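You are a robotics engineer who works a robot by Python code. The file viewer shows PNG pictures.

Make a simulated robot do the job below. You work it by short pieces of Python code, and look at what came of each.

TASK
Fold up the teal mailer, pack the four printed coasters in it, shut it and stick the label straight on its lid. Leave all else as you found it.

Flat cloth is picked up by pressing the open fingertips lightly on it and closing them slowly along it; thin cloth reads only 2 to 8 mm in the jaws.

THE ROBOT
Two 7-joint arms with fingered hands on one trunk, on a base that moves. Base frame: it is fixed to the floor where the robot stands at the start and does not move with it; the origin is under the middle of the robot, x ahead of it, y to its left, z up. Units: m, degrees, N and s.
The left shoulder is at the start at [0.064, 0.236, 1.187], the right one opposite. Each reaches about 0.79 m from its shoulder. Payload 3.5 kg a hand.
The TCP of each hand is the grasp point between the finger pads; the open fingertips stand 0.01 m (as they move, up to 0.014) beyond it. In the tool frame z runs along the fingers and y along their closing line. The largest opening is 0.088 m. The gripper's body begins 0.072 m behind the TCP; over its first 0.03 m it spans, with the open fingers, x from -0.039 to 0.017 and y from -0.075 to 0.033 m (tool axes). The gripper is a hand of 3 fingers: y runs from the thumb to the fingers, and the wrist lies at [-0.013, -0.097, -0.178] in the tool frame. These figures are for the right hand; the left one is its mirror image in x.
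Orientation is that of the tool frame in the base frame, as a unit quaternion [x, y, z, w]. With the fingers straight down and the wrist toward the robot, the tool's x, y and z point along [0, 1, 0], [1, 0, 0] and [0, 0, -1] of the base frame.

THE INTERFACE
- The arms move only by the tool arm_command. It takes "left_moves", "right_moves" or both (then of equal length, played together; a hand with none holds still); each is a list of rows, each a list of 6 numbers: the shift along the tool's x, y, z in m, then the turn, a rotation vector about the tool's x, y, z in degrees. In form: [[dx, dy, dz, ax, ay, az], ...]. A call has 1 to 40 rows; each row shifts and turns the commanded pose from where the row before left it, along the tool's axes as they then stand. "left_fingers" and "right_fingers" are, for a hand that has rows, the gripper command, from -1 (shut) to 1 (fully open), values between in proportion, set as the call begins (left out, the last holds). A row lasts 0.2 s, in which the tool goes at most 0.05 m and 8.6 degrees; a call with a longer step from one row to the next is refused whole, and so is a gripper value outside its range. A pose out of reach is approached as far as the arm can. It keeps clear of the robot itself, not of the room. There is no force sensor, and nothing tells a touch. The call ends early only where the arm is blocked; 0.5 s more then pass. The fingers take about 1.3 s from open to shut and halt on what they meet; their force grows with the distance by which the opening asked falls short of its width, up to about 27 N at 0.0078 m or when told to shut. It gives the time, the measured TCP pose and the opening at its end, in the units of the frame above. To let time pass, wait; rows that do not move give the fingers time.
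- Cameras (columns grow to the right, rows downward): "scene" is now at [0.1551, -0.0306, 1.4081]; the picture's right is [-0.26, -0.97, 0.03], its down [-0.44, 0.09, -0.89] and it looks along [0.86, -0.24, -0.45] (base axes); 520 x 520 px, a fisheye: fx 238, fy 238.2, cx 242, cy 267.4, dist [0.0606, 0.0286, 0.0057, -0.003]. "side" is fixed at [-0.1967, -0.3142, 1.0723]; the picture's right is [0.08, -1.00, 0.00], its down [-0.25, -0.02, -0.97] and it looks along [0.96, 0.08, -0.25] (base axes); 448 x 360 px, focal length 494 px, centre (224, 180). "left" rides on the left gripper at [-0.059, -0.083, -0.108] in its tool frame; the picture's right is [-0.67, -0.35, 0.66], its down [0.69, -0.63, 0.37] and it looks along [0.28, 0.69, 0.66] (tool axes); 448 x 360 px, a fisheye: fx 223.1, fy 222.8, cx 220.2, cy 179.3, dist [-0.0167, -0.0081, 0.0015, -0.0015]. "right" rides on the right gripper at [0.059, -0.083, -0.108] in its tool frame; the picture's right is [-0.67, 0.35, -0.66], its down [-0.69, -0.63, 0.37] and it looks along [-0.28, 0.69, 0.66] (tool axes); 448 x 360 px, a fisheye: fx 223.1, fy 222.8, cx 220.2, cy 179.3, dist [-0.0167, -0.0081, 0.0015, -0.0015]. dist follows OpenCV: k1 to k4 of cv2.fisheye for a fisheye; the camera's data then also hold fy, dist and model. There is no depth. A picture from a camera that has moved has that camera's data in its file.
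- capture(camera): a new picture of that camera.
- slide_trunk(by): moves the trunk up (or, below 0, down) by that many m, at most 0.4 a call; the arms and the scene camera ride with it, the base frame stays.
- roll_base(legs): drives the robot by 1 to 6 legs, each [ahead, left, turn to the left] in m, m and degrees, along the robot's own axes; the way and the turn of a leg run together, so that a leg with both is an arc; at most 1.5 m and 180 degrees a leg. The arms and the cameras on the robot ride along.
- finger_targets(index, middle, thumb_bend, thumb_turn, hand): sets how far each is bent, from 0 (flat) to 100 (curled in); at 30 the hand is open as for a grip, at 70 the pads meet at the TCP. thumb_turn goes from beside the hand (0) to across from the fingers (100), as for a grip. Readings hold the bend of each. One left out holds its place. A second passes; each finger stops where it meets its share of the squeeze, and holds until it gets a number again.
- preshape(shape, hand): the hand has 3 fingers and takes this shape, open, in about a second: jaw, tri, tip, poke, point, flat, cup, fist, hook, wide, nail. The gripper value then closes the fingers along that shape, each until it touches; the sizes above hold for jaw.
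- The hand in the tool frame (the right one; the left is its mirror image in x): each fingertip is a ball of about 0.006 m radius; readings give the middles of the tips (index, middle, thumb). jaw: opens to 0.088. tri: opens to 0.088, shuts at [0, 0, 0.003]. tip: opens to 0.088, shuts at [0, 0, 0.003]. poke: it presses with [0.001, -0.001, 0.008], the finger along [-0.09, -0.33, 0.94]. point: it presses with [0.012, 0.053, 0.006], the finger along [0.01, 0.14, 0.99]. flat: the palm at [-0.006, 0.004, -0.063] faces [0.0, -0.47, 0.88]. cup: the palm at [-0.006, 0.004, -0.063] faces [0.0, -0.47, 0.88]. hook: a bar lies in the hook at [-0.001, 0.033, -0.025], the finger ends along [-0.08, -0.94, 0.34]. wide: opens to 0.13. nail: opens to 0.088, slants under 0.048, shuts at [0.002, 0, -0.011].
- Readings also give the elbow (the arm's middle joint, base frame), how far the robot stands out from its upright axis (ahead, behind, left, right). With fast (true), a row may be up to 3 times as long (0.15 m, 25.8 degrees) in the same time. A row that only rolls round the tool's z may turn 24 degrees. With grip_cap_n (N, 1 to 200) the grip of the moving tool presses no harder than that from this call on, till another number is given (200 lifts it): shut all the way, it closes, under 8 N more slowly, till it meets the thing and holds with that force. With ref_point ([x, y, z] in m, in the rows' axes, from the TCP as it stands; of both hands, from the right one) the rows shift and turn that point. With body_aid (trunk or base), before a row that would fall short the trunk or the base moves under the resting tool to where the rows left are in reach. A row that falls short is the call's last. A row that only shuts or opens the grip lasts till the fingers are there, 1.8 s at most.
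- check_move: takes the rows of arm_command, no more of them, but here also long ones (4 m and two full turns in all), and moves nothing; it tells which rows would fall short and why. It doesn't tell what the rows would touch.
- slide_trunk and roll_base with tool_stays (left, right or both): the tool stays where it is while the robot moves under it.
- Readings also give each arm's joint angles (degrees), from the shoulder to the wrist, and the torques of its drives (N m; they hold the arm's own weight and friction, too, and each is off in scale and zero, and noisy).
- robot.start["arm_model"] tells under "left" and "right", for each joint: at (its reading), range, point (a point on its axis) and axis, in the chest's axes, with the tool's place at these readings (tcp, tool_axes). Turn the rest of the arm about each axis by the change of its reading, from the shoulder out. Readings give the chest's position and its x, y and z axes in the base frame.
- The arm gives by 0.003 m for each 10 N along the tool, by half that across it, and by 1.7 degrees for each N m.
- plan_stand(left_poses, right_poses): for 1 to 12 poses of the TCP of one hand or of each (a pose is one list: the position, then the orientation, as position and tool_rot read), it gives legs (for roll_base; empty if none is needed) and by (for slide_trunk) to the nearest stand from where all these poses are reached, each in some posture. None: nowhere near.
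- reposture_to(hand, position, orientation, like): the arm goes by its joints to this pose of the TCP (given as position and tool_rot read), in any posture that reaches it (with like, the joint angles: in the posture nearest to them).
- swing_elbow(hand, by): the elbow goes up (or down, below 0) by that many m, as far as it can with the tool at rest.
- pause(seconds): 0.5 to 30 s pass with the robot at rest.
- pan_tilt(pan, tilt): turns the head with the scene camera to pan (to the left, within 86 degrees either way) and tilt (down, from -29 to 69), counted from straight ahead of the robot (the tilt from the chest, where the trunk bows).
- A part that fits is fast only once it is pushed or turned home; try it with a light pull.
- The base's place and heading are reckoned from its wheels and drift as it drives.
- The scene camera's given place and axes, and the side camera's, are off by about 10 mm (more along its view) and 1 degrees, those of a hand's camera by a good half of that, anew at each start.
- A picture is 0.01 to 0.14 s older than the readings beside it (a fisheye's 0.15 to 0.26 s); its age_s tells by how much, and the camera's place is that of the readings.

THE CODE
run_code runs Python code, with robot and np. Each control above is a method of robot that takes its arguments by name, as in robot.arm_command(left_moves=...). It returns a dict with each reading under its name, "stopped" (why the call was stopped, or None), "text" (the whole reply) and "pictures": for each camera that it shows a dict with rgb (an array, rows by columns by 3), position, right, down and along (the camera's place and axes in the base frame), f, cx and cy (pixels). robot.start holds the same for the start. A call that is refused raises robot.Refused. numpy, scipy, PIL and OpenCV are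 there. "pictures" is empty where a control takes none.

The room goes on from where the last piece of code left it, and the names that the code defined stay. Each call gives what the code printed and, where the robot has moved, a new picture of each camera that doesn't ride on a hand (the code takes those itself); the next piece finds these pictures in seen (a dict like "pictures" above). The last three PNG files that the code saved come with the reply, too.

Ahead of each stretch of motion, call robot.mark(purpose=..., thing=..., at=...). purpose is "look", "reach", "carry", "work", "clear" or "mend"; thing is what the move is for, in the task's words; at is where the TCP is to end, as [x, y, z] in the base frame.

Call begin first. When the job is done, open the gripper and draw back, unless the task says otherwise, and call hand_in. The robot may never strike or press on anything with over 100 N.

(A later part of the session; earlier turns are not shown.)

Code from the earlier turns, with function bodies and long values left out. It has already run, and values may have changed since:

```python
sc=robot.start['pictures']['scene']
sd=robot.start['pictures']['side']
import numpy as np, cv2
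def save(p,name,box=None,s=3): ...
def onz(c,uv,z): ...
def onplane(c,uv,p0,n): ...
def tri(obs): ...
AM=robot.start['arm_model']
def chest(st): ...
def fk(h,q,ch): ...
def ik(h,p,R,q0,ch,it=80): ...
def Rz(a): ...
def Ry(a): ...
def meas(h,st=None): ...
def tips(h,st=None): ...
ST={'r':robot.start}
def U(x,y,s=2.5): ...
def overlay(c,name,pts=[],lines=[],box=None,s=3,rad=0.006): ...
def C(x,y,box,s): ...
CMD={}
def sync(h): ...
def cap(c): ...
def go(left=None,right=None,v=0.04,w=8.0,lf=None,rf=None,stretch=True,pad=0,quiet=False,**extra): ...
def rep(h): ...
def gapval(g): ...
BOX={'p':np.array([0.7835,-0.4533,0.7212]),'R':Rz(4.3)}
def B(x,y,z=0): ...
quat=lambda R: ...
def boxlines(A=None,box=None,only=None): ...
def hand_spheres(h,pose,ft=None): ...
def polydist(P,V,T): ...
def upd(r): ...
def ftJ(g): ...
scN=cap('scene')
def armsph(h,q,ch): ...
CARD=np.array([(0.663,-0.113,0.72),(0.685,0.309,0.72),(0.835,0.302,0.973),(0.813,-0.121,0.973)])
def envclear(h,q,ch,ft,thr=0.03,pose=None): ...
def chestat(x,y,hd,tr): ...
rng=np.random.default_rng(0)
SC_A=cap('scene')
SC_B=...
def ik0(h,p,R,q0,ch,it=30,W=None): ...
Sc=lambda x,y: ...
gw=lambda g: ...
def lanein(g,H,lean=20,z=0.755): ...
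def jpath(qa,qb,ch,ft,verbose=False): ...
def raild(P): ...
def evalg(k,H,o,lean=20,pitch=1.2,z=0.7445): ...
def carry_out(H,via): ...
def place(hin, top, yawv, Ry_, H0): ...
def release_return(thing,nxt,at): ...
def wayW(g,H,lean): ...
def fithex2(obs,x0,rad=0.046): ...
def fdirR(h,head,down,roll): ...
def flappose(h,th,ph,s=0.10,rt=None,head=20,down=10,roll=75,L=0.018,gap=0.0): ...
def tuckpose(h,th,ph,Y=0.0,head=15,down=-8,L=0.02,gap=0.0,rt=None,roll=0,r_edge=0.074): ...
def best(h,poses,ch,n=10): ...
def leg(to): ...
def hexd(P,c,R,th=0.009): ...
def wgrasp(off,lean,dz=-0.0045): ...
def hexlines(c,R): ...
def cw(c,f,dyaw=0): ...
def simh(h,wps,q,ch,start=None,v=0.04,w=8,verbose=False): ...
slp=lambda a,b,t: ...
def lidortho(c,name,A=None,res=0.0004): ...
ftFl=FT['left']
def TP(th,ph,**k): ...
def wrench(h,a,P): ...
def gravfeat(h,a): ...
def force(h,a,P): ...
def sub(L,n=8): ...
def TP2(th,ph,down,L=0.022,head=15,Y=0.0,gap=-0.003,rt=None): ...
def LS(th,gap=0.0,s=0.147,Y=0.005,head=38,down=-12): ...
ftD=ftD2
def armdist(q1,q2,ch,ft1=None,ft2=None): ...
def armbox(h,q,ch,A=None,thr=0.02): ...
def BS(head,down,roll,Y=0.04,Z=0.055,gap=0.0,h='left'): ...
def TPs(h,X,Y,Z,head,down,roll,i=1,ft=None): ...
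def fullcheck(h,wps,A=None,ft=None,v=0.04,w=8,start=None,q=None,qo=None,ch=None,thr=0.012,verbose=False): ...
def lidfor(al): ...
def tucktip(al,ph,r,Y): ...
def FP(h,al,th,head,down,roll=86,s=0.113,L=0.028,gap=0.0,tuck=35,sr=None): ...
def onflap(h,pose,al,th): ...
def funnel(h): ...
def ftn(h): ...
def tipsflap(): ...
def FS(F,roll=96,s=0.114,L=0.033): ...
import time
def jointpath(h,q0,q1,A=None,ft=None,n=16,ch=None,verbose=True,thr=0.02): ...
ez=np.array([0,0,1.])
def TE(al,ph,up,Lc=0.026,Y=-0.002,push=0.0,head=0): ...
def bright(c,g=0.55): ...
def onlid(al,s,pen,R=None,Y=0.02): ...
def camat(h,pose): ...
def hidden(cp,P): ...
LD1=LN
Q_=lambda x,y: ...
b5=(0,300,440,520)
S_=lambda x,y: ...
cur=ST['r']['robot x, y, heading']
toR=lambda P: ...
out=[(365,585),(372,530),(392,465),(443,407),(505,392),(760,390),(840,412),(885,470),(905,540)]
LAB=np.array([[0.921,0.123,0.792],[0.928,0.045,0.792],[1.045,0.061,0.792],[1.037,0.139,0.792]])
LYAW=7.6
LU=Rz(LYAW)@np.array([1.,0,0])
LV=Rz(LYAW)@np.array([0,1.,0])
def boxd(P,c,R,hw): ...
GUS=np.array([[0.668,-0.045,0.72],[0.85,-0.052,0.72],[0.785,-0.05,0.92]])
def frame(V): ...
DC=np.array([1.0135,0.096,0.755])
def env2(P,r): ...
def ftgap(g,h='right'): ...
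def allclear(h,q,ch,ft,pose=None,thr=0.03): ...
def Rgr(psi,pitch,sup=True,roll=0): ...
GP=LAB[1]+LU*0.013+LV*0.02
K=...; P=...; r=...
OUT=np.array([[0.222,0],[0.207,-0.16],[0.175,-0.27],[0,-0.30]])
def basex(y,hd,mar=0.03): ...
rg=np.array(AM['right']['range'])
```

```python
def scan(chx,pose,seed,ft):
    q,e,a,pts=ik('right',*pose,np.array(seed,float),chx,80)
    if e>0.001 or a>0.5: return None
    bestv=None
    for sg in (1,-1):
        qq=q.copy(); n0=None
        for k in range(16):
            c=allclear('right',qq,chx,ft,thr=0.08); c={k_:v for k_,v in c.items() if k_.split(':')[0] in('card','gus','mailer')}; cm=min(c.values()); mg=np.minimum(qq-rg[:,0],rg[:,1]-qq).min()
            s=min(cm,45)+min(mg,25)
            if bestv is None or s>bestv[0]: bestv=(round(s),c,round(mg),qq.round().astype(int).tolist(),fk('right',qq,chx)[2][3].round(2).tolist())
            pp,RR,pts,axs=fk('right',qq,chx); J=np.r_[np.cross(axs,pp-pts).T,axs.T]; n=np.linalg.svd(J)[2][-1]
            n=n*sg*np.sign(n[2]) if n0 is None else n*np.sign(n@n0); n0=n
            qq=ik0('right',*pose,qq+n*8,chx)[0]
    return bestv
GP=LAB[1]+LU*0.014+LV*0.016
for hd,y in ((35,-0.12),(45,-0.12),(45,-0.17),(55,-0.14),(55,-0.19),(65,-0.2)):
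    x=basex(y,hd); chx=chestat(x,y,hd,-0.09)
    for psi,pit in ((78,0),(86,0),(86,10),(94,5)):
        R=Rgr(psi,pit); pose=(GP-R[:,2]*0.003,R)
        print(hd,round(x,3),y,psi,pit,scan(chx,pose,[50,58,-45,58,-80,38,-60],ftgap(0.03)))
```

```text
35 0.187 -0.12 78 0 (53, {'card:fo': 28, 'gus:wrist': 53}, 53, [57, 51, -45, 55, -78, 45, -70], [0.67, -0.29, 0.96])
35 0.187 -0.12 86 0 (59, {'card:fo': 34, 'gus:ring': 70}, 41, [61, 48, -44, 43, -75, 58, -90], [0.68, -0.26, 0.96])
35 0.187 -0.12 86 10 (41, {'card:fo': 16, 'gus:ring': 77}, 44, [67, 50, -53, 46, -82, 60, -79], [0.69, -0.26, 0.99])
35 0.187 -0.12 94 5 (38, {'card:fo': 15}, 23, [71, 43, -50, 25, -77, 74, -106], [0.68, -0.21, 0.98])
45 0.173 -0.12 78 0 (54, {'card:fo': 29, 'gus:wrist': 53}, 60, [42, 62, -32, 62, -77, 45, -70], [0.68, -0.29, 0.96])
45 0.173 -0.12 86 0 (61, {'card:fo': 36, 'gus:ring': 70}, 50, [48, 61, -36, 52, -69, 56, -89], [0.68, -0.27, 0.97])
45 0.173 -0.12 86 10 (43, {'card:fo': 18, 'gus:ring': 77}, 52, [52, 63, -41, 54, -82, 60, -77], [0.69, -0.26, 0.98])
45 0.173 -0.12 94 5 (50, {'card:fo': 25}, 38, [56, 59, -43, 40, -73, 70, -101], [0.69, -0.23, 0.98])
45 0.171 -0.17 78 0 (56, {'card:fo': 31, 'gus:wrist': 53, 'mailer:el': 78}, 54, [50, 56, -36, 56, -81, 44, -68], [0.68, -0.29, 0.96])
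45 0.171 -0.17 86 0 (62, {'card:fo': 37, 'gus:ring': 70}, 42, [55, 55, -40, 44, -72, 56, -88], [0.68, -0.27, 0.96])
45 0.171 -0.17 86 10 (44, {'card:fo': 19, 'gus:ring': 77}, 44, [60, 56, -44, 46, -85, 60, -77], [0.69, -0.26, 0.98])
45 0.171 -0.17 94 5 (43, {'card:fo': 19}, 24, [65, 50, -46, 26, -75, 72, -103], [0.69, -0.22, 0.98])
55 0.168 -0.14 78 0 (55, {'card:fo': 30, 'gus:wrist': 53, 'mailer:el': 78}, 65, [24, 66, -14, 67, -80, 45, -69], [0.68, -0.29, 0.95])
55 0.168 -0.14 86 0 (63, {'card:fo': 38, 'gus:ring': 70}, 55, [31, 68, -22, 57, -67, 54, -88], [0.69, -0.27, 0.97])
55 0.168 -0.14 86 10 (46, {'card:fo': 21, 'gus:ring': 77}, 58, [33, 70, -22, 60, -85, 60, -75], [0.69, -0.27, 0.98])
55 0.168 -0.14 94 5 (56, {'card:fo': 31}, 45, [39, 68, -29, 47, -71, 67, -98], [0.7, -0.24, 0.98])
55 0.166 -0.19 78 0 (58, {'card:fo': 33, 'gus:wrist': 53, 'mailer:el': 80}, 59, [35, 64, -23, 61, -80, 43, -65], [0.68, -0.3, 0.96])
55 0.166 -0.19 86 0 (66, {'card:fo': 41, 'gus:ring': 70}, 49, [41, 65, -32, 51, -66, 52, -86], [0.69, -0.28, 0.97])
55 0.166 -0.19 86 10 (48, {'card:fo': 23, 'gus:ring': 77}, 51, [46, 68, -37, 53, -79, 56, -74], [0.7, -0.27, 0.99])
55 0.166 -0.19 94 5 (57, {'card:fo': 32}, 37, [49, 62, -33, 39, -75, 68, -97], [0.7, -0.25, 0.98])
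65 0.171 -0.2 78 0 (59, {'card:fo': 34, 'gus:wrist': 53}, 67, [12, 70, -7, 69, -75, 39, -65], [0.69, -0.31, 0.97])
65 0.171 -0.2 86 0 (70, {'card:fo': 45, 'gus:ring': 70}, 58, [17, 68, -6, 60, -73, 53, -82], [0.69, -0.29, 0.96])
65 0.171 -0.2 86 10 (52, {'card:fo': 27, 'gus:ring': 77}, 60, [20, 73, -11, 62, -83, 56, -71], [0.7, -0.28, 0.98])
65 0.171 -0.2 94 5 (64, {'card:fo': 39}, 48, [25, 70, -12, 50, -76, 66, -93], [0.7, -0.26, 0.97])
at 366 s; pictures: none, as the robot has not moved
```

```python
STAND=(0.168,-0.17,45); chx=chestat(*STAND,-0.09)
print('chest model check',chestat(*ST['r']['robot x, y, heading'],-0.09)[0],ST['r']['chest position'])
Rg=Rgr(85,0); gpose=(GP-Rg[:,2]*0.003,Rg)
def trace(h,wps,q,chx,ft,start=None,v=0.04,w=8,thr=0.06):
    start=start or fk(h,q,chx)[:2]; mg,jm,Q=simh(h,wps,q,chx,start,v,w); out={}
    for i,qq in enumerate(Q):
        for k,x in allclear(h,qq,chx,ft,thr=thr).items():
            if k not in out or x<out[k][0]: out[k]=(x,i)
    e=np.linalg.norm(fk(h,Q[-1],chx)[0]-wps[-1][0])
    print(h,'rows',len(Q),'mg',mg,'jump',jm,'err',round(e*1e3),Q[-1].round().astype(int),'elbow',fk(h,Q[-1],chx)[2][3].round(2),out); return Q
def labelpose(X,Y,tau,gap=0.0):
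    # label frame (origin far-edge middle, x along label toward its far end, z its face normal) tilted about the far edge
    return B(X,Y,0.0745+gap), BOX['R']@Ry(tau)
def handfor(lp,rel): return (lp[0]+lp[1]@rel[0],lp[1]@rel[1])
L0_=((LAB[2]+LAB[3])/2,Rz(LYAW)); rel0=(L0_[1].T@(gpose[0]-L0_[0]),L0_[1].T@gpose[1]); print(rel0[0])
for seed in ([55,55,-40,44,-72,56,-88],[55,55,-40,44,108,-56,92]):
    qg=ik('right',*gpose,np.array(seed,float),chx)[0]; print(qg.round(),allclear('right',qg,chx,ftgap(0.03),thr=0.06))
    pre=(gpose[0]+np.array([-0.01,-0.23,0.07]),Rgr(70,5))
    Q=trace('right',[(gpose[0]+[-0.005,-0.06,0.0],Rg),pre],qg,chx,ftgap(0.03))
    plc=handfor(labelpose(0.068,-0.01,28),rel0)
    Q=trace('right',[(gpose[0]+[-0.005,-0.01,0.04],Rg),(gpose[0]+[-0.01,-0.16,0.06],Rg),(gpose[0]+[-0.07,-0.34,0.08],slp(Rg,plc[1],0.4)),(plc[0]+[0,0,0.04],plc[1]),plc],qg,chx,ftgap(0.0))
```

```text
chest model check [ 0.1021 -0.2612  1.0823] [0.1001, -0.258, 1.0856]
[-0.1059 -0.0265  0.    ]
[ 55.  55. -40.  44. -72.  55. -87.] {'card:fo': 35, 'disp:f': 14, 'bar:f': 13, 'table:f': 19}
right rows 7 mg 48 jump 10 err 0 [  7  92 -16  82 -50  39 -72] elbow [ 0.63 -0.47  1.07] {'disp:f': (21, 0), 'bar:f': (20, 0), 'table:f': (19, 0)}
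right rows 17 mg -18 jump 17 err 0 [ -78   64   40  112  -43   67 -103] elbow [ 0.42 -0.59  1.15] {'card:fo': (35, 0), 'disp:f': (25, 0), 'bar:f': (21, 0), 'mailer:f': (15, 16)}
[ 53.  52. -30.  44. 128. -58. 125.] {'card:fo': 35, 'disp:f': 14, 'bar:f': 13, 'table:f': 19}
right rows 7 mg 21 jump 10 err 0 [  5  89  -9  82 143 -42 134] elbow [ 0.63 -0.47  1.06] {'disp:f': (21, 0), 'bar:f': (20, 0), 'table:f': (19, 0)}
right rows 17 mg -10 jump 14 err 0 [-70  57  41 112 164 -73 126] elbow [ 0.39 -0.59  1.11] {'card:fo': (35, 0), 'disp:f': (25, 0), 'bar:f': (21, 0), 'mailer:f': (15, 16)}
at 366 s; pictures: none, as the robot has not moved
```

```python
STAND=(0.173,-0.16,42); chx=chestat(*STAND,-0.09); ch=chest(ST['r']); cur=ST['r']['robot x, y, heading']
qL=np.array(ST['r']['left_joint angles']); qR=np.array(ST['r']['right_joint angles'])
qg=ik('right',*gpose,np.array([57,55,-40,44,118,-56,122.]),chx)[0]; print(qg.round(),allclear('right',qg,chx,ftgap(0.03),thr=0.06))
pre=(gpose[0]+np.array([-0.035,-0.26,0.09]),Rgr(62,8))
Q=trace('right',[(gpose[0]+[-0.005,-0.06,0.0],Rg),pre],qg,chx,ftgap(0.03)); qpre=Q[-1]
pnow=fk('right',qpre,ch)[:2]; print('pre pose at the present stand',pnow[0].round(3))
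def jtrace(h,q0,q1,ch,ft,n=16,thr=0.05):
    out={}
    for i,t in enumerate(np.linspace(0,1,n)):
        q=q0*(1-t)+q1*t
        for k,x in allclear(h,q,ch,ft,thr=thr).items():
            if k not in out or x<out[k][0]: out[k]=(x,i)
        if i%3==0: print(i,fk(h,q,ch)[0].round(2),end=' ')
    print(out)
jtrace('right',qR,qpre,ch,ftD)
def btrace(h,q,a,b,ft,n=12,thr=0.08):
    out={}
    for i,t in enumerate(np.linspace(0,1,n)):
        c=chestat(*(np.array(a)*(1-t)+np.array(b)*t),-0.09); d=allclear(h,q,c,ft,thr=thr); d.update({k:v for k,v in envclear(h,q,c,ft,thr).items() if k[:4] in('sill','wall') and 0==0})
        for k,x in d.items():
            if k not in out or x<out[k][0]: out[k]=(x,i)
    print(h,'base sweep',out,fk(h,q,c)[0].round(3))
btrace('right',qpre,cur,STAND,ftD)
# left parking pose
for X,Y,Z,hd,dn,ro in [(-0.10,0.10,0.21,40,30,70),(-0.12,0.12,0.20,45,35,70),(-0.10,0.12,0.2,35,40,70)]:
    pk=TPs('left',X,Y,Z,hd,dn,ro); Q=trace('left',[pk],qL,ch,ftFl,start=CMD['left']); btrace('left',Q[-1],cur,STAND,ftFl); print(armdist(Q[-1],qpre,ch),armdist(Q[-1],qg,chx))
```

```text
[ 56.  50. -33.  43. 129. -58. 125.] {'card:fo': 34, 'disp:f': 14, 'bar:f': 13, 'table:f': 19}
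right rows 8 mg 14 jump 24 err 0 [-17 104   1  94 150 -26 134] elbow [ 0.61 -0.48  1.14] {'disp:f': (21, 0), 'bar:f': (20, 0), 'table:f': (19, 0)}
pre pose at the present stand [ 0.523 -0.823  0.887]
0 [ 0.48 -0.27  0.83] 3 [ 0.46 -0.39  0.71] 6 [ 0.44 -0.54  0.67] 9 [ 0.44 -0.69  0.69] 12 [ 0.47 -0.79  0.77] 15 [ 0.52 -0.82  0.89] {'mailer:f': (20, 1), 'table:f': (-115, 5)}
right base sweep {'table:f': (67, 0), 'mailer:f': (37, 7)} [ 0.905 -0.2    0.882]
left rows 9 mg 7 jump 15 err 0 [ 58  77 -45 137  87 -45 109] elbow [0.36 0.22 1.05] {}
left base sweep {'sill:up': (34, 9)} [0.43  0.166 0.954]
(374, np.str_('up'), np.str_('up')) (371, np.str_('up'), np.str_('up'))
left rows 10 mg 8 jump 14 err 0 [ 55  81 -41 136 105 -48  95] elbow [0.34 0.23 1.07] {}
left base sweep {'sill:up': (43, 9)} [0.399 0.171 0.95 ]
(375, np.str_('up'), np.str_('up')) (372, np.str_('up'), np.str_('up'))
left rows 9 mg 9 jump 14 err 0 [ 62  76 -43 135  97 -59 119] elbow [0.37 0.21 1.06] {}
left base sweep {'sill:up': (35, 10)} [0.426 0.176 0.955]
(374, np.str_('up'), np.str_('up')) (371, np.str_('up'), np.str_('up'))
at 366 s; pictures: none, as the robot has not moved
```

```python
for qk in ([40,22,-25,122,62,-72,125],[35,25,-30,120,62,-65,125],[45,20,-30,120,62,-72,130]):
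    qk=np.array(qk,float); print(qk,fk('left',qk,ch)[2][3].round(2)); jtrace('left',qL,qk,ch,ftFl); btrace('left',qk,cur,STAND,ftFl); print(armdist(qk,qR,ch),armdist(qk,qg,chx))
print('--- right')
for p1,psi,pit in [((0.55,-0.74,0.90),10,8),((0.55,-0.78,0.90),20,5),((0.58,-0.72,0.91),25,5),((0.6,-0.68,0.91),30,5)]:
    tgt=(np.array(p1),Rgr(psi,pit)); w1=(CMD['right'][0]+np.array([-0.0,-0.06,0.06]),slp(CMD['right'][1],tgt[1],0.2))
    Q=trace('right',[w1,tgt],qR,ch,ftD,start=CMD['right']); q1=Q[-1]; btrace('right',q1,cur,STAND,ftD)
    Q=trace('right',[(gpose[0]+[-0.01,-0.20,0.06],Rgr(72,4)),(gpose[0]+[-0.005,-0.06,0.0],Rg),gpose],q1,chx,ftgap(0.03))
```

```text
[ 40.  22. -25. 122.  62. -72. 125.] [0.35 0.03 0.84]
0 [ 0.81 -0.31  0.91] 3 [ 0.74 -0.36  0.88] 6 [ 0.67 -0.38  0.87] 9 [ 0.62 -0.39  0.89] 12 [ 0.57 -0.38  0.92] 15 [ 0.53 -0.35  0.95] {'mailer:f': (34, 6)}
left base sweep {} [0.56  0.128 0.946]
(79, np.str_('f'), np.str_('f')) (366, np.str_('f'), np.str_('ring'))
[ 35.  25. -30. 120.  62. -65. 125.] [0.32 0.06 0.83]
0 [ 0.81 -0.31  0.91] 3 [ 0.74 -0.35  0.86] 6 [ 0.67 -0.37  0.84] 9 [ 0.61 -0.38  0.85] 12 [ 0.56 -0.37  0.87] 15 [ 0.52 -0.35  0.89] {'mailer:f': (-5, 8)}
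left base sweep {'mailer:f': (33, 0), 'card:f': (75, 5)} [0.547 0.116 0.889]
(22, np.str_('f'), np.str_('f')) (365, np.str_('f'), np.str_('palm'))
[ 45.  20. -30. 120.  62. -72. 130.] [0.37 0.01 0.85]
0 [ 0.81 -0.31  0.91] 3 [ 0.74 -0.36  0.88] 6 [ 0.67 -0.4   0.88] 9 [ 0.61 -0.41  0.89] 12 [ 0.56 -0.41  0.92] 15 [ 0.52 -0.39  0.96] {'mailer:f': (37, 6)}
left base sweep {} [0.576 0.088 0.955]
(77, np.str_('palm'), np.str_('th')) (325, np.str_('f'), np.str_('ring'))
--- right
right rows 14 mg -25 jump 12 err 0 [  29   23   41  113   86 -127  197] elbow [ 0.22 -0.63  0.82] {'mailer:f': (42, 0)}
right base sweep {'mailer:f': (6, 6), 'table:el': (63, 7), 'table:up': (47, 8), 'mailer:el': (-11, 10), 'card:palm': (57, 11), 'mailer:up': (-24, 11)} [ 0.861 -0.124  0.895]
right rows 8 mg -9 jump 16 err 0 [ 58  24  41  43  69 -92 130] elbow [ 0.63 -0.19  0.91] {'table:up': (55, 0), 'mailer:up': (-20, 0), 'table:f': (19, 6), 'mailer:el': (11, 4), 'card:fo': (-10, 7), 'disp:f': (14, 7), 'bar:f': (13, 7), 'gus:fo': (49, 7)}
right rows 15 mg -6 jump 10 err 0 [  18   44   33   98  100 -101  178] elbow [ 0.16 -0.72  0.87] {'mailer:f': (41, 0)}
right base sweep {'table:f': (79, 0), 'mailer:f': (25, 6), 'mailer:el': (37, 9), 'mailer:up': (22, 11)} [ 0.891 -0.151  0.895]
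right rows 7 mg 5 jump 11 err 0 [ 54  30  22  43  84 -84 132] elbow [ 0.64 -0.22  0.91] {'mailer:up': (18, 2), 'table:f': (19, 5), 'mailer:el': (16, 4), 'disp:f': (14, 6), 'bar:f': (13, 6), 'card:fo': (9, 6)}
right rows 13 mg -12 jump 11 err 0 [  26   38   30  102   98 -110  184] elbow [ 0.2  -0.69  0.86] {'mailer:f': (42, 0)}
right base sweep {'mailer:f': (16, 5), 'mailer:el': (28, 8), 'mailer:up': (7, 10), 'card:ring': (43, 11), 'gus:f': (60, 11)} [ 0.866 -0.088  0.905]
right rows 8 mg -3 jump 9 err 0 [ 55  28  28  43  79 -87 132] elbow [ 0.64 -0.21  0.91] {'mailer:up': (6, 0), 'table:f': (19, 6), 'mailer:el': (13, 4), 'disp:f': (14, 7), 'bar:f': (13, 7), 'card:fo': (3, 7), 'gus:fo': (56, 7)}
right rows 13 mg -12 jump 12 err 0 [  31   34   27  102   97 -113  184] elbow [ 0.23 -0.68  0.86] {'mailer:f': (39, 4)}
right base sweep {'mailer:f': (14, 5), 'table:up': (78, 7), 'mailer:el': (20, 8), 'mailer:up': (3, 10), 'card:palm': (51, 10), 'gus:f': (19, 11), 'card:ring': (5, 11)} [ 0.85  -0.047  0.905]
right rows 9 mg -6 jump 9 err 0 [ 55  27  30  43  78 -88 132] elbow [ 0.64 -0.2   0.91] {'card:ring': (36, 0), 'gus:f': (54, 0), 'mailer:up': (2, 0), 'table:f': (19, 7), 'mailer:el': (12, 5), 'card:fo': (1, 8), 'disp:f': (14, 8), 'bar:f': (13, 8), 'gus:fo': (55, 8)}
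at 366 s; pictures: none, as the robot has not moved
```

```python
for seed in ([55,55,-40,44,-72,56,-88],[57,55,-40,44,118,-56,122.]):
    qg=ik('right',*gpose,np.array(seed,float),chx)[0]
    pre=(gpose[0]+np.array([-0.02,-0.19,0.10]),Rgr(76,4)); mid=(gpose[0]+[-0.005,-0.07,0.005],Rg)
    Q=trace('right',[mid,pre],qg,chx,ftgap(0.03)); qpre=Q[-1]; print('pre at present stand',fk('right',qpre,ch)[0].round(3))
    btrace('right',qpre,cur,STAND,ftD)
    jtrace('right',qR,qpre,ch,ftD)
    for d,ang in (([-0.01,-0.10,0.09],0),([0.0,-0.16,0.12],0)):
        p1=(CMD['right'][0]+np.array(d),CMD['right'][1]); q1=simh('right',[p1],qR,ch,CMD['right'])[2][-1]; print(q1.round()); jtrace('right',q1,qpre,ch,ftD)
```

```text
right rows 6 mg 49 jump 9 err 0 [ 24  91 -25  83 -59  46 -70] elbow [ 0.64 -0.46  1.07] {'disp:f': (21, 0), 'bar:f': (19, 0), 'table:f': (22, 0)}
pre at present stand [ 0.585 -0.788  0.897]
right base sweep {'table:f': (75, 0), 'mailer:f': (53, 6)} [ 0.919 -0.13   0.892]
0 [ 0.48 -0.27  0.83] 3 [ 0.48 -0.33  0.75] 6 [ 0.51 -0.43  0.7 ] 9 [ 0.55 -0.56  0.72] 12 [ 0.58 -0.68  0.79] 15 [ 0.58 -0.79  0.9 ] {'mailer:f': (30, 3), 'table:f': (-3, 12), 'table:palm': (25, 6), 'table:th': (-25, 9)}
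[ -3.  19. -21. 136.  14. -18.  94.]
0 [ 0.47 -0.37  0.92] 3 [ 0.5  -0.4   0.85] 6 [ 0.53 -0.47  0.8 ] 9 [ 0.56 -0.57  0.79] 12 [ 0.59 -0.68  0.83] 15 [ 0.58 -0.79  0.9 ] {'mailer:f': (32, 8), 'table:th': (37, 11), 'table:f': (39, 12)}
[ -1.  31. -11. 138.  24. -20. 101.]
0 [ 0.48 -0.43  0.95] 3 [ 0.52 -0.46  0.89] 6 [ 0.55 -0.52  0.85] 9 [ 0.58 -0.6   0.84] 12 [ 0.59 -0.69  0.86] 15 [ 0.58 -0.79  0.9 ] {}
right rows 6 mg 23 jump 9 err 0 [ 21  88 -19  83 141 -49 138] elbow [ 0.64 -0.46  1.06] {'disp:f': (21, 0), 'bar:f': (19, 0), 'table:f': (22, 0)}
pre at present stand [ 0.585 -0.788  0.897]
right base sweep {'table:f': (75, 0), 'mailer:f': (53, 6)} [ 0.919 -0.13   0.892]
0 [ 0.48 -0.27  0.83] 3 [ 0.49 -0.34  0.73] 6 [ 0.51 -0.45  0.67] 9 [ 0.53 -0.58  0.68] 12 [ 0.56 -0.7   0.76] 15 [ 0.58 -0.79  0.9 ] {'mailer:f': (9, 2), 'table:f': (-134, 8), 'mailer:th': (35, 4)}
[ -3.  19. -21. 136.  14. -18.  94.]
0 [ 0.47 -0.37  0.92] 3 [ 0.49 -0.4   0.83] 6 [ 0.51 -0.47  0.76] 9 [ 0.53 -0.57  0.75] 12 [ 0.56 -0.68  0.79] 15 [ 0.58 -0.79  0.9 ] {'mailer:f': (4, 3), 'table:f': (-61, 9)}
[ -1.  31. -11. 138.  24. -20. 101.]
0 [ 0.48 -0.43  0.95] 3 [ 0.51 -0.45  0.87] 6 [ 0.53 -0.51  0.81] 9 [ 0.55 -0.6   0.79] 12 [ 0.57 -0.69  0.82] 15 [ 0.58 -0.79  0.9 ] {'table:f': (-15, 9)}
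at 366 s; pictures: none, as the robot has not moved
```

```python
qg=ik('right',*gpose,np.array([55,53,-34,44,-76,56,-88.]),chx)[0]; print(qg.round(),allclear('right',qg,chx,ftgap(0.03),thr=0.06))
pre=(gpose[0]+np.array([-0.02,-0.19,0.11]),Rgr(76,4)); mid=(gpose[0]+[-0.005,-0.07,0.005],Rg)
qpre=trace('right',[mid,pre],qg,chx,ftgap(0.03))[-1]; ppre=fk('right',qpre,ch)[:2]
p1=(CMD['right'][0]+np.array([0.008,-0.19,0.135]),CMD['right'][1]); w0=(CMD['right'][0]+np.array([0.0,-0.04,0.05]),CMD['right'][1])
q1=trace('right',[w0,p1],qR,ch,ftD,start=CMD['right'])[-1]; jtrace('right',q1,qpre,ch,ftD,thr=0.08)
robot.mark(purpose='reach',thing='label',at=gpose[0].round(3).tolist())
go(right=[w0,p1],v=0.048)
try:
    r=robot.reposture_to(hand='right',position=ppre[0].tolist(),orientation=list(map(float,quat(ppre[1]))),like=qpre.tolist()); upd(r); print(r['stopped']); sync('right'); rep('right')
except robot.Refused as e: print('refused',e)
```

```text
[ 57.  51. -37.  43. -78.  57. -86.] {'card:fo': 35, 'disp:f': 14, 'bar:f': 13, 'table:f': 19}
right rows 6 mg 49 jump 9 err 0 [ 21  89 -18  84 -64  49 -67] elbow [ 0.64 -0.46  1.06] {'disp:f': (22, 0), 'bar:f': (20, 0), 'table:f': (22, 0)}
right rows 6 mg 6 jump 8 err 0 [  0  37  -6 138  29 -19 103] elbow [ 0.07 -0.67  0.84] {'mailer:f': (59, 0)}
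0 [ 0.49 -0.46  0.96] 3 [ 0.53 -0.49  0.92] 6 [ 0.56 -0.55  0.88] 9 [ 0.59 -0.62  0.88] 12 [ 0.6  -0.7   0.89] 15 [ 0.58 -0.79  0.91] {}
right t=368.2 p [ 0.4871 -0.4579  0.9619] err mm [-1.6  0.2 -0.1] rot [ 0. -0. -0.] gap 0.0807 bend [0.0, 0.0, 70.0, 0.0] q [0, 36, -7, 138, 28, -19, 104]
None
right t=371.1 p [ 0.5847 -0.7895  0.9056] err mm [0. 0. 0.] rot [0. 0. 0.] gap 0.0807 bend [0.0, 0.0, 70.0, 0.0] q [21, 90, -18, 85, -63, 48, -66]
at 371 s; pictures: scene, side
```

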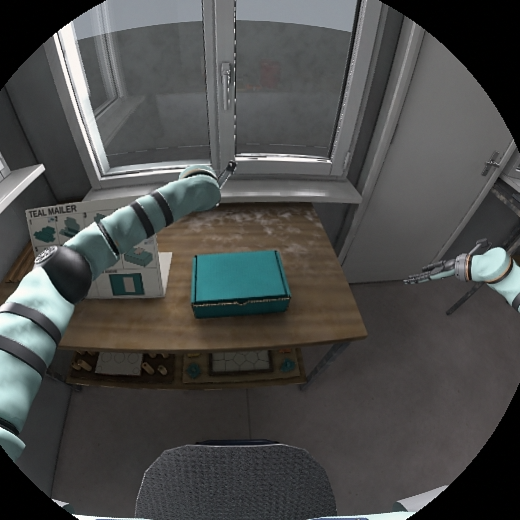

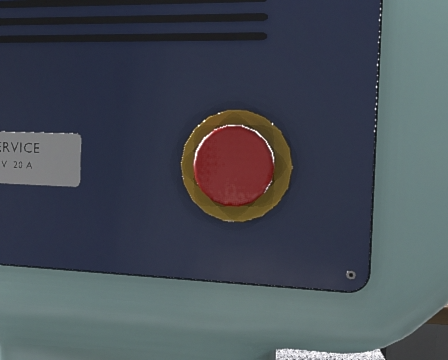

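```python
ch=chest(ST['r']); qL=np.array(ST['r']['left_joint angles']); qR=np.array(ST['r']['right_joint angles'])
qk=np.array([44,21,-22,120,62,-72,128.]); jtrace('left',qL,qk,ch,ftFl); btrace('left',qk,cur,STAND,ftFl); btrace('right',qR,cur,STAND,ftJ)
pk=fk('left',qk,ch)[:2]
SC_closed=cap('scene')
r=robot.reposture_to(hand='left',position=pk[0].tolist(),orientation=list(map(float,quat(pk[1]))),like=qk.tolist()); upd(r); print(r['stopped']); sync('left'); rep('left')
r=robot.preshape(shape='jaw',hand='right'); upd(r); rep('right'); print(ST['r']['stands out'],leg(STAND))
```

```text
0 [ 0.81 -0.31  0.91] 3 [ 0.74 -0.36  0.89] 6 [ 0.68 -0.39  0.89] 9 [ 0.63 -0.4   0.92] 12 [ 0.59 -0.38  0.95] 15 [ 0.56 -0.35  0.98] {}
left base sweep {} [0.577 0.147 0.982]
Traceback (most recent call last):
  File "code297", line 2, in <module>
    qk=np.array([44,21,-22,120,62,-72,128.]); jtrace('left',qL,qk,ch,ftFl); btrace('left',qk,cur,STAND,ftFl); btrace('right',qR,cur,STAND,ftJ)
                                                                                                              ~~~~~~^^^^^^^^^^^^^^^^^^^^^^^^^^
  File "code293", line 19, in btrace
    c=chestat(*(np.array(a)*(1-t)+np.array(b)*t),-0.09); d=allclear(h,q,c,ft,thr=thr); d.update({k:v for k,v in envclear(h,q,c,ft,thr).items() if k[:4] in('sill','wall') and 0==0})
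                                                           ~~~~~~~~^^^^^^^^^^^^^^^^^^
  File "code289", line 20, in allclear
    P,r,K=armsph(h,q,ch); P2,r2,K2=hand_spheres(h,pose or fk(h,q,ch)[:2],ft); P=np.r_[P,P2]; r=np.r_[r,r2]; K=np.r_[K,K2]; out={}
                                   ~~~~~~~~~~~~^^^^^^^^^^^^^^^^^^^^^^^^^^^^^
TypeError: float() argument must be a string or a real number, not 'function'
at 371 s; pictures: none, as the robot has not moved
```

```python
btrace('right',qR,cur,STAND,ftgap(0.088))
pk=fk('left',qk,ch)[:2]
SC_closed=cap('scene')
r=robot.reposture_to(hand='left',position=pk[0].tolist(),orientation=list(map(float,quat(pk[1]))),like=qk.tolist()); upd(r); print(r['stopped']); sync('left'); rep('left')
r=robot.preshape(shape='jaw',hand='right'); upd(r); rep('right'); print(ST['r']['stands out'],leg(STAND))
```

```text
right base sweep {'mailer:f': (73, 6)} [ 0.916 -0.129  0.906]
None
left t=373.1 p [ 0.5614 -0.3514  0.9851] err mm [0. 0. 0.] rot [0. 0. 0.] gap 0.0 bend [0.0, 0.0, 32.0, 0.0] q [65, 50, -52, 122, 46, -44, 158]
right t=374.0 p [ 0.5858 -0.7876  0.9057] err mm [1.1 1.9 0.1] rot [ 0.   0.2 -0. ] gap 0.0814 bend [30.0, 29.0, 32.0, 91.0] q [21, 90, -19, 85, -64, 48, -66]
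[0.596, 0.246, 0.469, 0.616] [0.1384447634797235, 0.06016146985021791, 48.0]
at 374 s; pictures: scene, side
```

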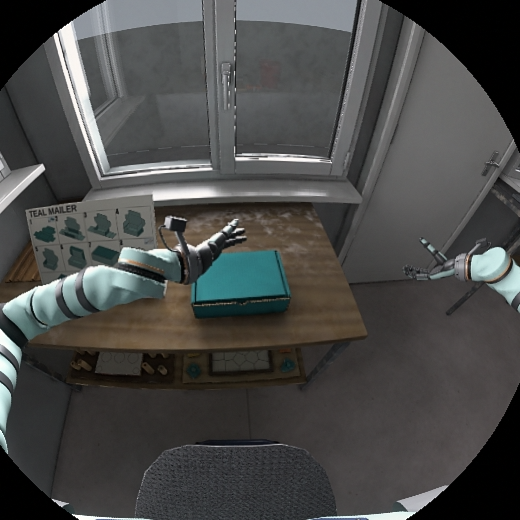

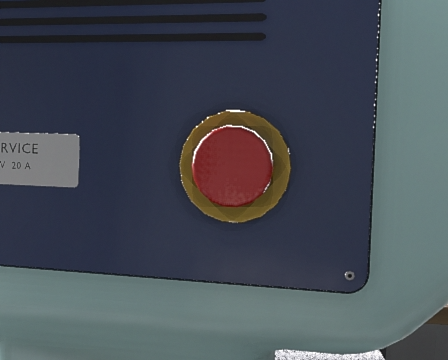

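```python
qL=np.array(ST['r']['left_joint angles']); qR=np.array(ST['r']['right_joint angles']); print(ST['r']['left_elbow'],fk('left',qL,chx)[2][3].round(3))
btrace('left',qL,cur,STAND,ftFl,thr=0.15); btrace('right',qR,cur,STAND,ftgap(0.088),thr=0.15)
# base outline along the arc against the shelf edge
lg=leg(STAND); a=np.radians(lg[2])
for t in (0.25,0.5,0.75,1):
    th=a*t; d=np.array([lg[0]*np.sin(th)/a-lg[1]*(1-np.cos(th))/a, lg[0]*(1-np.cos(th))/a+lg[1]*np.sin(th)/a,0]); p=np.r_[cur[:2],0]+Rz(cur[2])@d; hd=cur[2]+np.degrees(th)
    print(p[:2].round(3),round(hd),'x limit',round(basex(p[1],hd,0),3))
```

```text
[0.4256, 0.1099, 0.9815] [0.145 0.359 0.975]
left base sweep {'mailer:f': (136, 0), 'card:f': (92, 4), 'gus:f': (99, 5), 'sill:up': (34, 11)} [0.575 0.146 0.983]
right base sweep {'table:f': (125, 0), 'mailer:f': (74, 6), 'card:th': (96, 11), 'gus:f': (116, 11)} [ 0.916 -0.128  0.906]
[ 0.098 -0.242] 6 x limit 0.285
[ 0.128 -0.22 ] 18 x limit 0.256
[ 0.154 -0.192] 30 x limit 0.223
[ 0.173 -0.16 ] 42 x limit 0.204
at 374 s; pictures: none, as the robot has not moved
```

```python
STAND=(0.173,-0.18,44); chx=chestat(*STAND,-0.09); print(basex(-0.18,44,0))
btrace('left',qL,cur,STAND,ftFl,thr=0.1); btrace('right',qR,cur,STAND,ftgap(0.088),thr=0.1)
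trace('right',[mid,gpose],qR,chx,ftgap(0.03))
r=robot.roll_base(legs=[leg(STAND)]); upd(r); print(r['stopped'],r['robot x, y, heading']); sync('left'); sync('right'); rep('right')
scN=cap('scene'); RN=cap('right'); RD1=RN
lines=[(LAB[i],LAB[(i+1)%4]) for i in range(4)]+[(CARD[i],CARD[(i+1)%4],(0,255,255)) for i in range(4)]+[(GUS[i],GUS[(i+1)%3],(255,0,255)) for i in range(3)]
overlay(RN,'b.png',tips('right'),lines,s=2.5); overlay(scN,'a.png',[],lines+boxlines(only=None),s=2.2)
```

```text
0.20102697875996783
left base sweep {'card:f': (93, 4), 'sill:up': (56, 11)} [0.564 0.14  0.983]
right base sweep {'mailer:f': (77, 6), 'card:th': (94, 11)} [ 0.915 -0.122  0.906]
right rows 6 mg 41 jump 10 err 0 [ 56  52 -37  43 -78  55 -85] elbow [ 0.68 -0.27  0.96] {'table:f': (19, 5), 'disp:f': (14, 5), 'bar:f': (13, 5), 'card:fo': (37, 5)}
None [0.1693, -0.1791, 42.5]
right t=377.1 p [ 0.9203 -0.138   0.9058] err mm [0. 0. 0.] rot [0. 0. 0.] gap 0.0805 bend [31.0, 30.0, 34.0, 97.0] q [21, 90, -19, 85, -64, 48, -66]
at 378 s; pictures: scene, side, b.png, a.png
```

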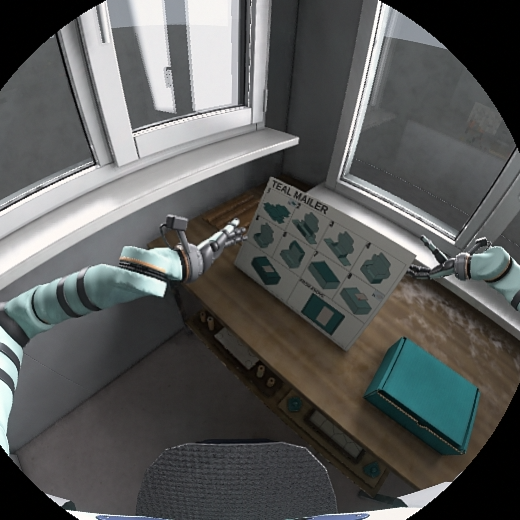

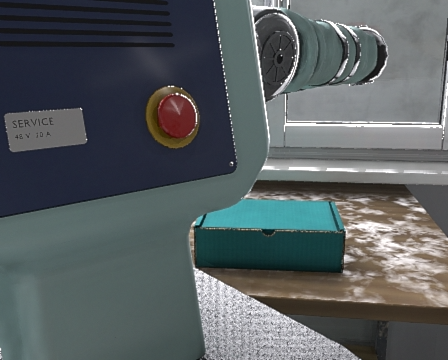

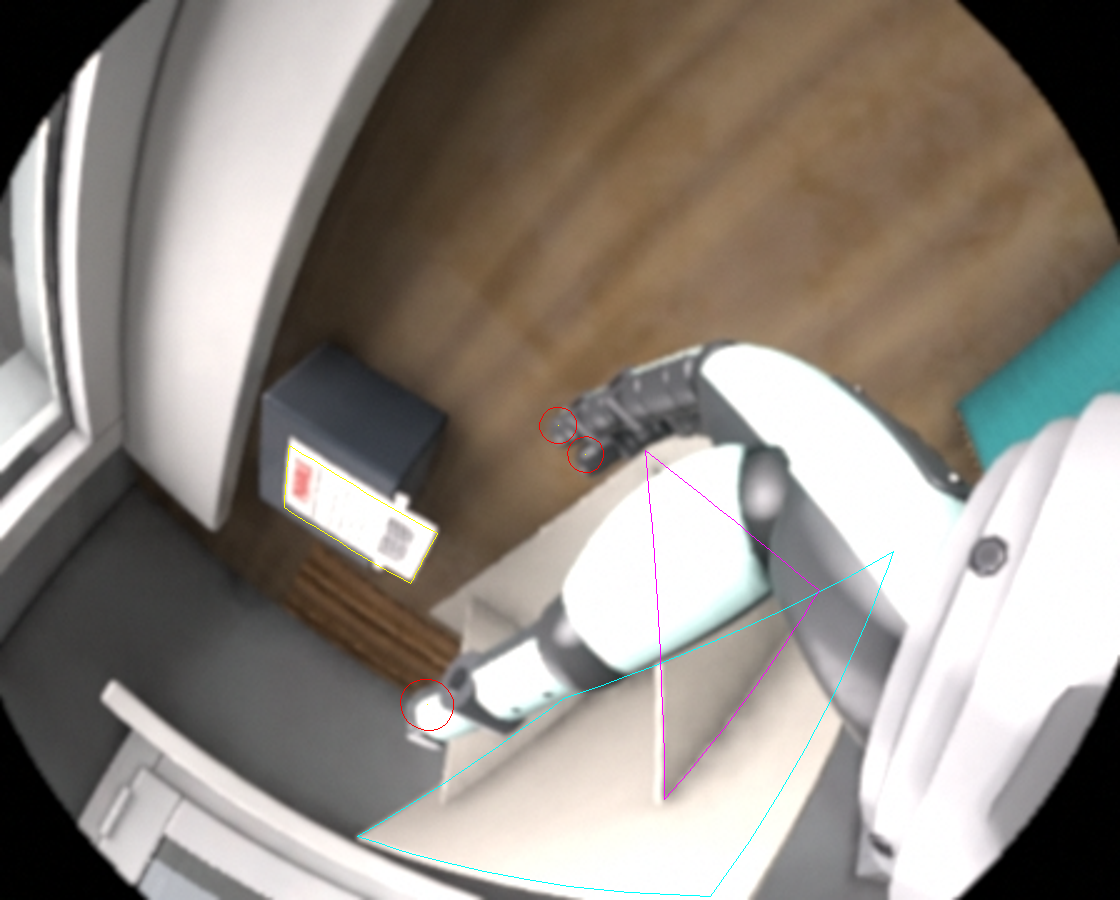

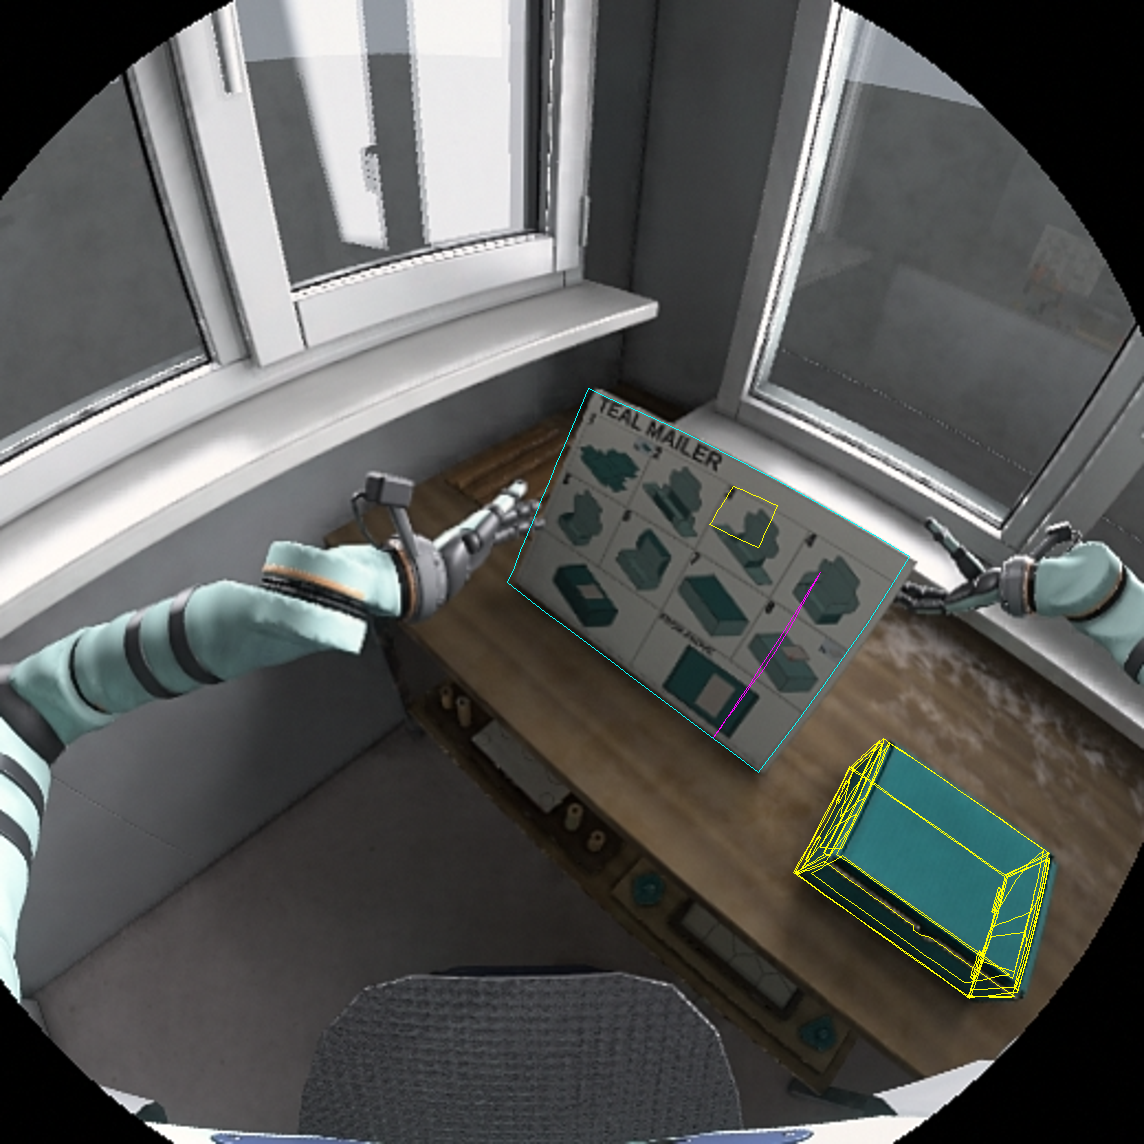

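```python
TRc=tri([(LD1,Q_(42,366)),(scN,U(917,562,2.2))]); print(TRc, 'BR',onz(scN,U(762,772,2.2),0.72))
print('edge in right cam',[onplane(RN,U(*p),CARD[0],np.cross(CARD[1]-CARD[0],CARD[3]-CARD[0])).round(3) for p in [(752,898),(838,718)]])
save(RN,'a.png',box=(95,125,195,245),s=10)
```

```text
(array([ 0.8033, -0.129 ,  0.9767]), [0.0008699649143609539, 0.000869964914360989]) BR [ 0.6665 -0.1168  0.72  ]
edge in right cam [array([ 0.813, -0.138,  0.974]), array([ 0.763, -0.128,  0.89 ])]
at 378 s; pictures: a.png
```

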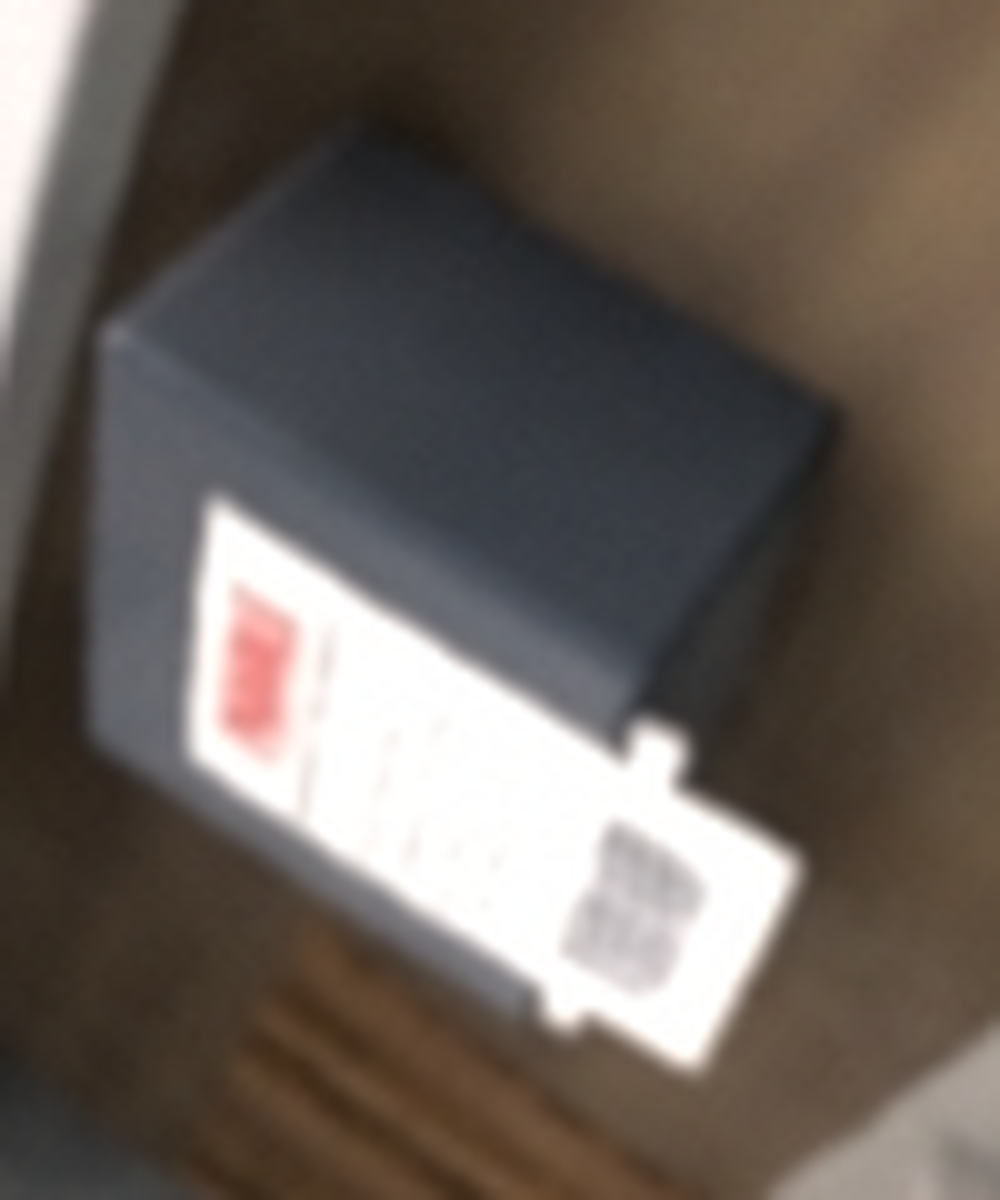

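```python
CARD=np.array([[0.665,-0.119,0.72],[0.687,0.305,0.72],[0.833,0.296,0.977],[0.8105,-0.136,0.977]])
b6=(95,125,195,245); R1c=dict(FR=C(807,862,b6,10),FL=C(700,1078,b6,10),BR=C(212,492,b6,10),BL=C(186,750,b6,10))
for k,v in R1c.items(): print(k,onz(RD1,v,0.792).round(4))
chx=chest(ST['r']); qR=np.array(ST['r']['right_joint angles'])
for psi in (85,88):
    Rg=Rgr(psi,0); gpose=(GP-Rg[:,2]*0.003,Rg); mid=(gpose[0]-Rg[:,2]*0.065+[0,0,0.002],Rg)
    trace('right',[mid,gpose,(gpose[0]+[-0.005,-0.005,0.03],Rg)],qR,chx,ftgap(0.04))
Rg=Rgr(86,0); gpose=(GP-Rg[:,2]*0.003,Rg); mid=(gpose[0]-Rg[:,2]*0.06+[0,0,0.002],Rg)
w1=(mid[0]-Rg[:,2]*0.05+[0,0,0.025],Rg)
go(right=[w1,mid+(0.025,)],v=0.035,rf=gapval(0.04),pad=1)
RN=cap('right'); RD2=RN; lines=[(LAB[i],LAB[(i+1)%4]) for i in range(4)]
overlay(RN,'b.png',tips('right'),lines,s=2.5); print(allclear('right',ST['r']['right_joint angles'],chest(ST['r']),ftn('right'),thr=0.08))
```

```text
FR [0.9293 0.0381 0.792 ]
FL [0.9207 0.1185 0.792 ]
BR [1.0458 0.0503 0.792 ]
BL [1.0387 0.1294 0.792 ]
right rows 7 mg 41 jump 9 err 0 [ 57  55 -39  51 -80  55 -78] elbow [ 0.68 -0.3   0.97] {'table:f': (17, 5), 'disp:f': (16, 5), 'bar:f': (14, 6), 'card:fo': (27, 6)}
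right rows 7 mg 34 jump 11 err 0 [ 59  53 -38  46 -79  60 -85] elbow [ 0.69 -0.28  0.97] {'table:f': (17, 5), 'disp:f': (15, 5), 'bar:f': (14, 6), 'card:fo': (28, 6)}
right t=382.6 p [ 0.9335 -0.0023  0.7947] err mm [-1.9 -2.2  0.7] rot [-0.1  0.2  0.1] gap 0.0393 bend [52.0, 52.0, 52.0, 100.0] q [48, 59, -34, 54, -75, 56, -86]
{'card:fo': 72, 'gus:f': 69, 'disp:f': 38, 'bar:f': 40, 'table:f': 23}
at 383 s; pictures: scene, side, b.png
```

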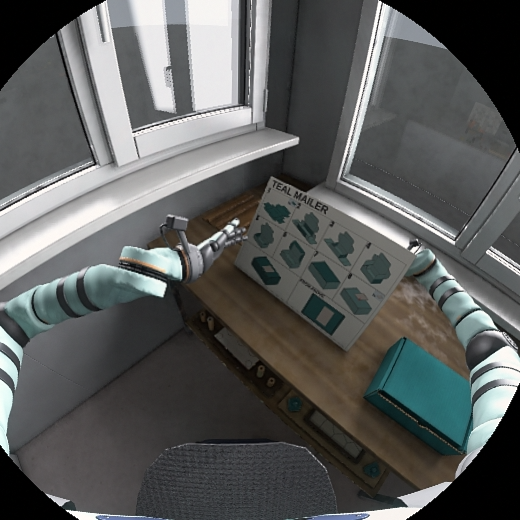

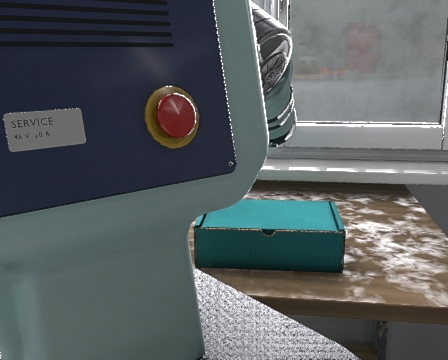

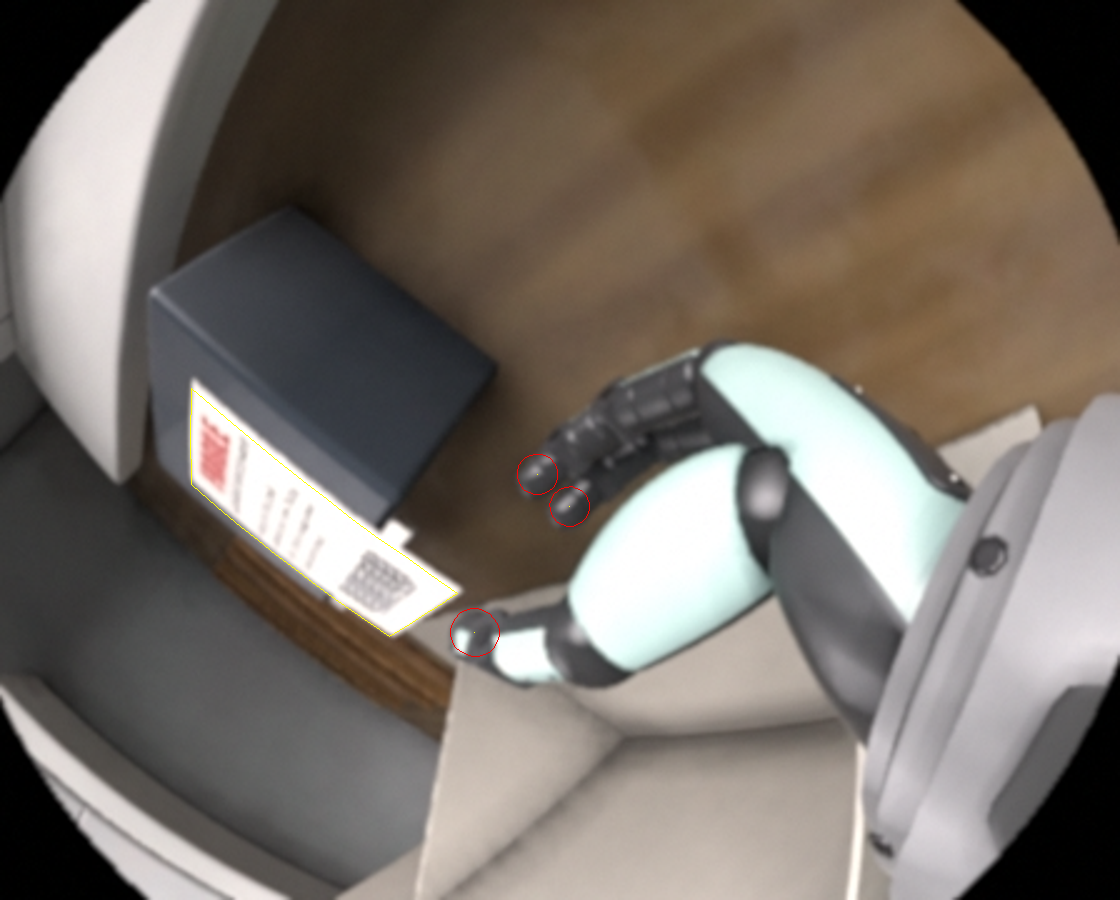

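```python
R2c=dict(FR=U(463,592),FL=U(392,637),BR=U(193,378),BL=U(190,484))
T3={}
for k in R2c:
    T3[k],e=tri([(RD1,R1c[k]),(RD2,R2c[k])]); print(k,T3[k].round(4),np.round(e,4),onz(RD2,R2c[k],0.792).round(4))
print('bar',tri([(RD1,C(690,742,b6,10)),(RD2,U(414,534))])[0].round(4),tri([(RD1,C(640,712,b6,10)),(RD2,U(393,517))])[0].round(4))
print('bottom FR',onz(RD1,C(845,415,b6,10),0.72).round(4),onz(RD2,U(498,366),0.72).round(4))
print([t.round(4) for t in tips('right')],ftn('right'))
```

```text
FR [0.9299 0.034  0.7956] [0.0007 0.0007] [0.9276 0.0421 0.792 ]
FL [0.9211 0.1172 0.7931] [0.0005 0.0005] [0.9204 0.1214 0.792 ]
BR [1.0432 0.0459 0.7956] [0.0012 0.0012] [1.0452 0.0544 0.792 ]
BL [1.0331 0.1119 0.8013] [0.0014 0.0014] [1.038  0.1402 0.792 ]
bar [0.9552 0.0233 0.7964] [0.9637 0.0207 0.7985]
bottom FR [0.966  0.0225 0.72  ] [0.9655 0.0224 0.72  ]
[array([ 0.9392, -0.    ,  0.7684]), array([0.9247, 0.0012, 0.7685]), array([0.9335, 0.0011, 0.8208])] [[ 0.0056  0.0263  0.0027]
 [-0.0089  0.0262  0.0029]
 [-0.0003 -0.0261  0.0034]]
at 383 s; pictures: none, as the robot has not moved
```

```python
FRc=np.array([0.929,0.037,0.794]); LAB=np.array([FRc+LV*0.08,FRc,FRc+LU*0.118,FRc+LU*0.118+LV*0.08])
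errR=meas('right')[0]-CMD['right'][0]
GP=FRc+LU*0.013+LV*0.018; gpose=(GP-Rg[:,2]*0.003-errR*0.8,Rg)
trace('right',[gpose],ST['r']['right_joint angles'],chest(ST['r']),ftgap(0.04),start=CMD['right'],v=0.015)
go(right=[gpose+(0.018,)],v=0.02,rf=gapval(0.026))
RN=cap('right'); lines=[(LAB[i],LAB[(i+1)%4]) for i in range(4)]
overlay(RN,'b.png',tips('right'),lines,s=2.5); save(RN,'a.png',box=(150,160,270,260),s=9)
print([((t-FRc)@np.stack([LU,LV,ez],1)).round(4) for t in tips('right')])
```

```text
right rows 4 mg 37 jump 5 err 0 [ 59  49 -38  39 -78  58 -89] elbow [ 0.68 -0.27  0.96] {'disp:f': (13, 3), 'bar:f': (15, 3), 'table:f': (19, 0), 'card:fo': (29, 3)}
right t=383.9 p [0.9384 0.0534 0.7932] err mm [-2.4 -1.9 -0.2] rot [-0.   0.   0.1] gap 0.0267 bend [59.0, 59.0, 58.0, 100.0] q [58, 51, -38, 42, -78, 57, -87]
[array([ 0.0175,  0.017 , -0.0194]), array([ 0.0036,  0.02  , -0.0204]), array([0.0116, 0.0173, 0.0162])]
at 384 s; pictures: scene, side, b.png, a.png
```

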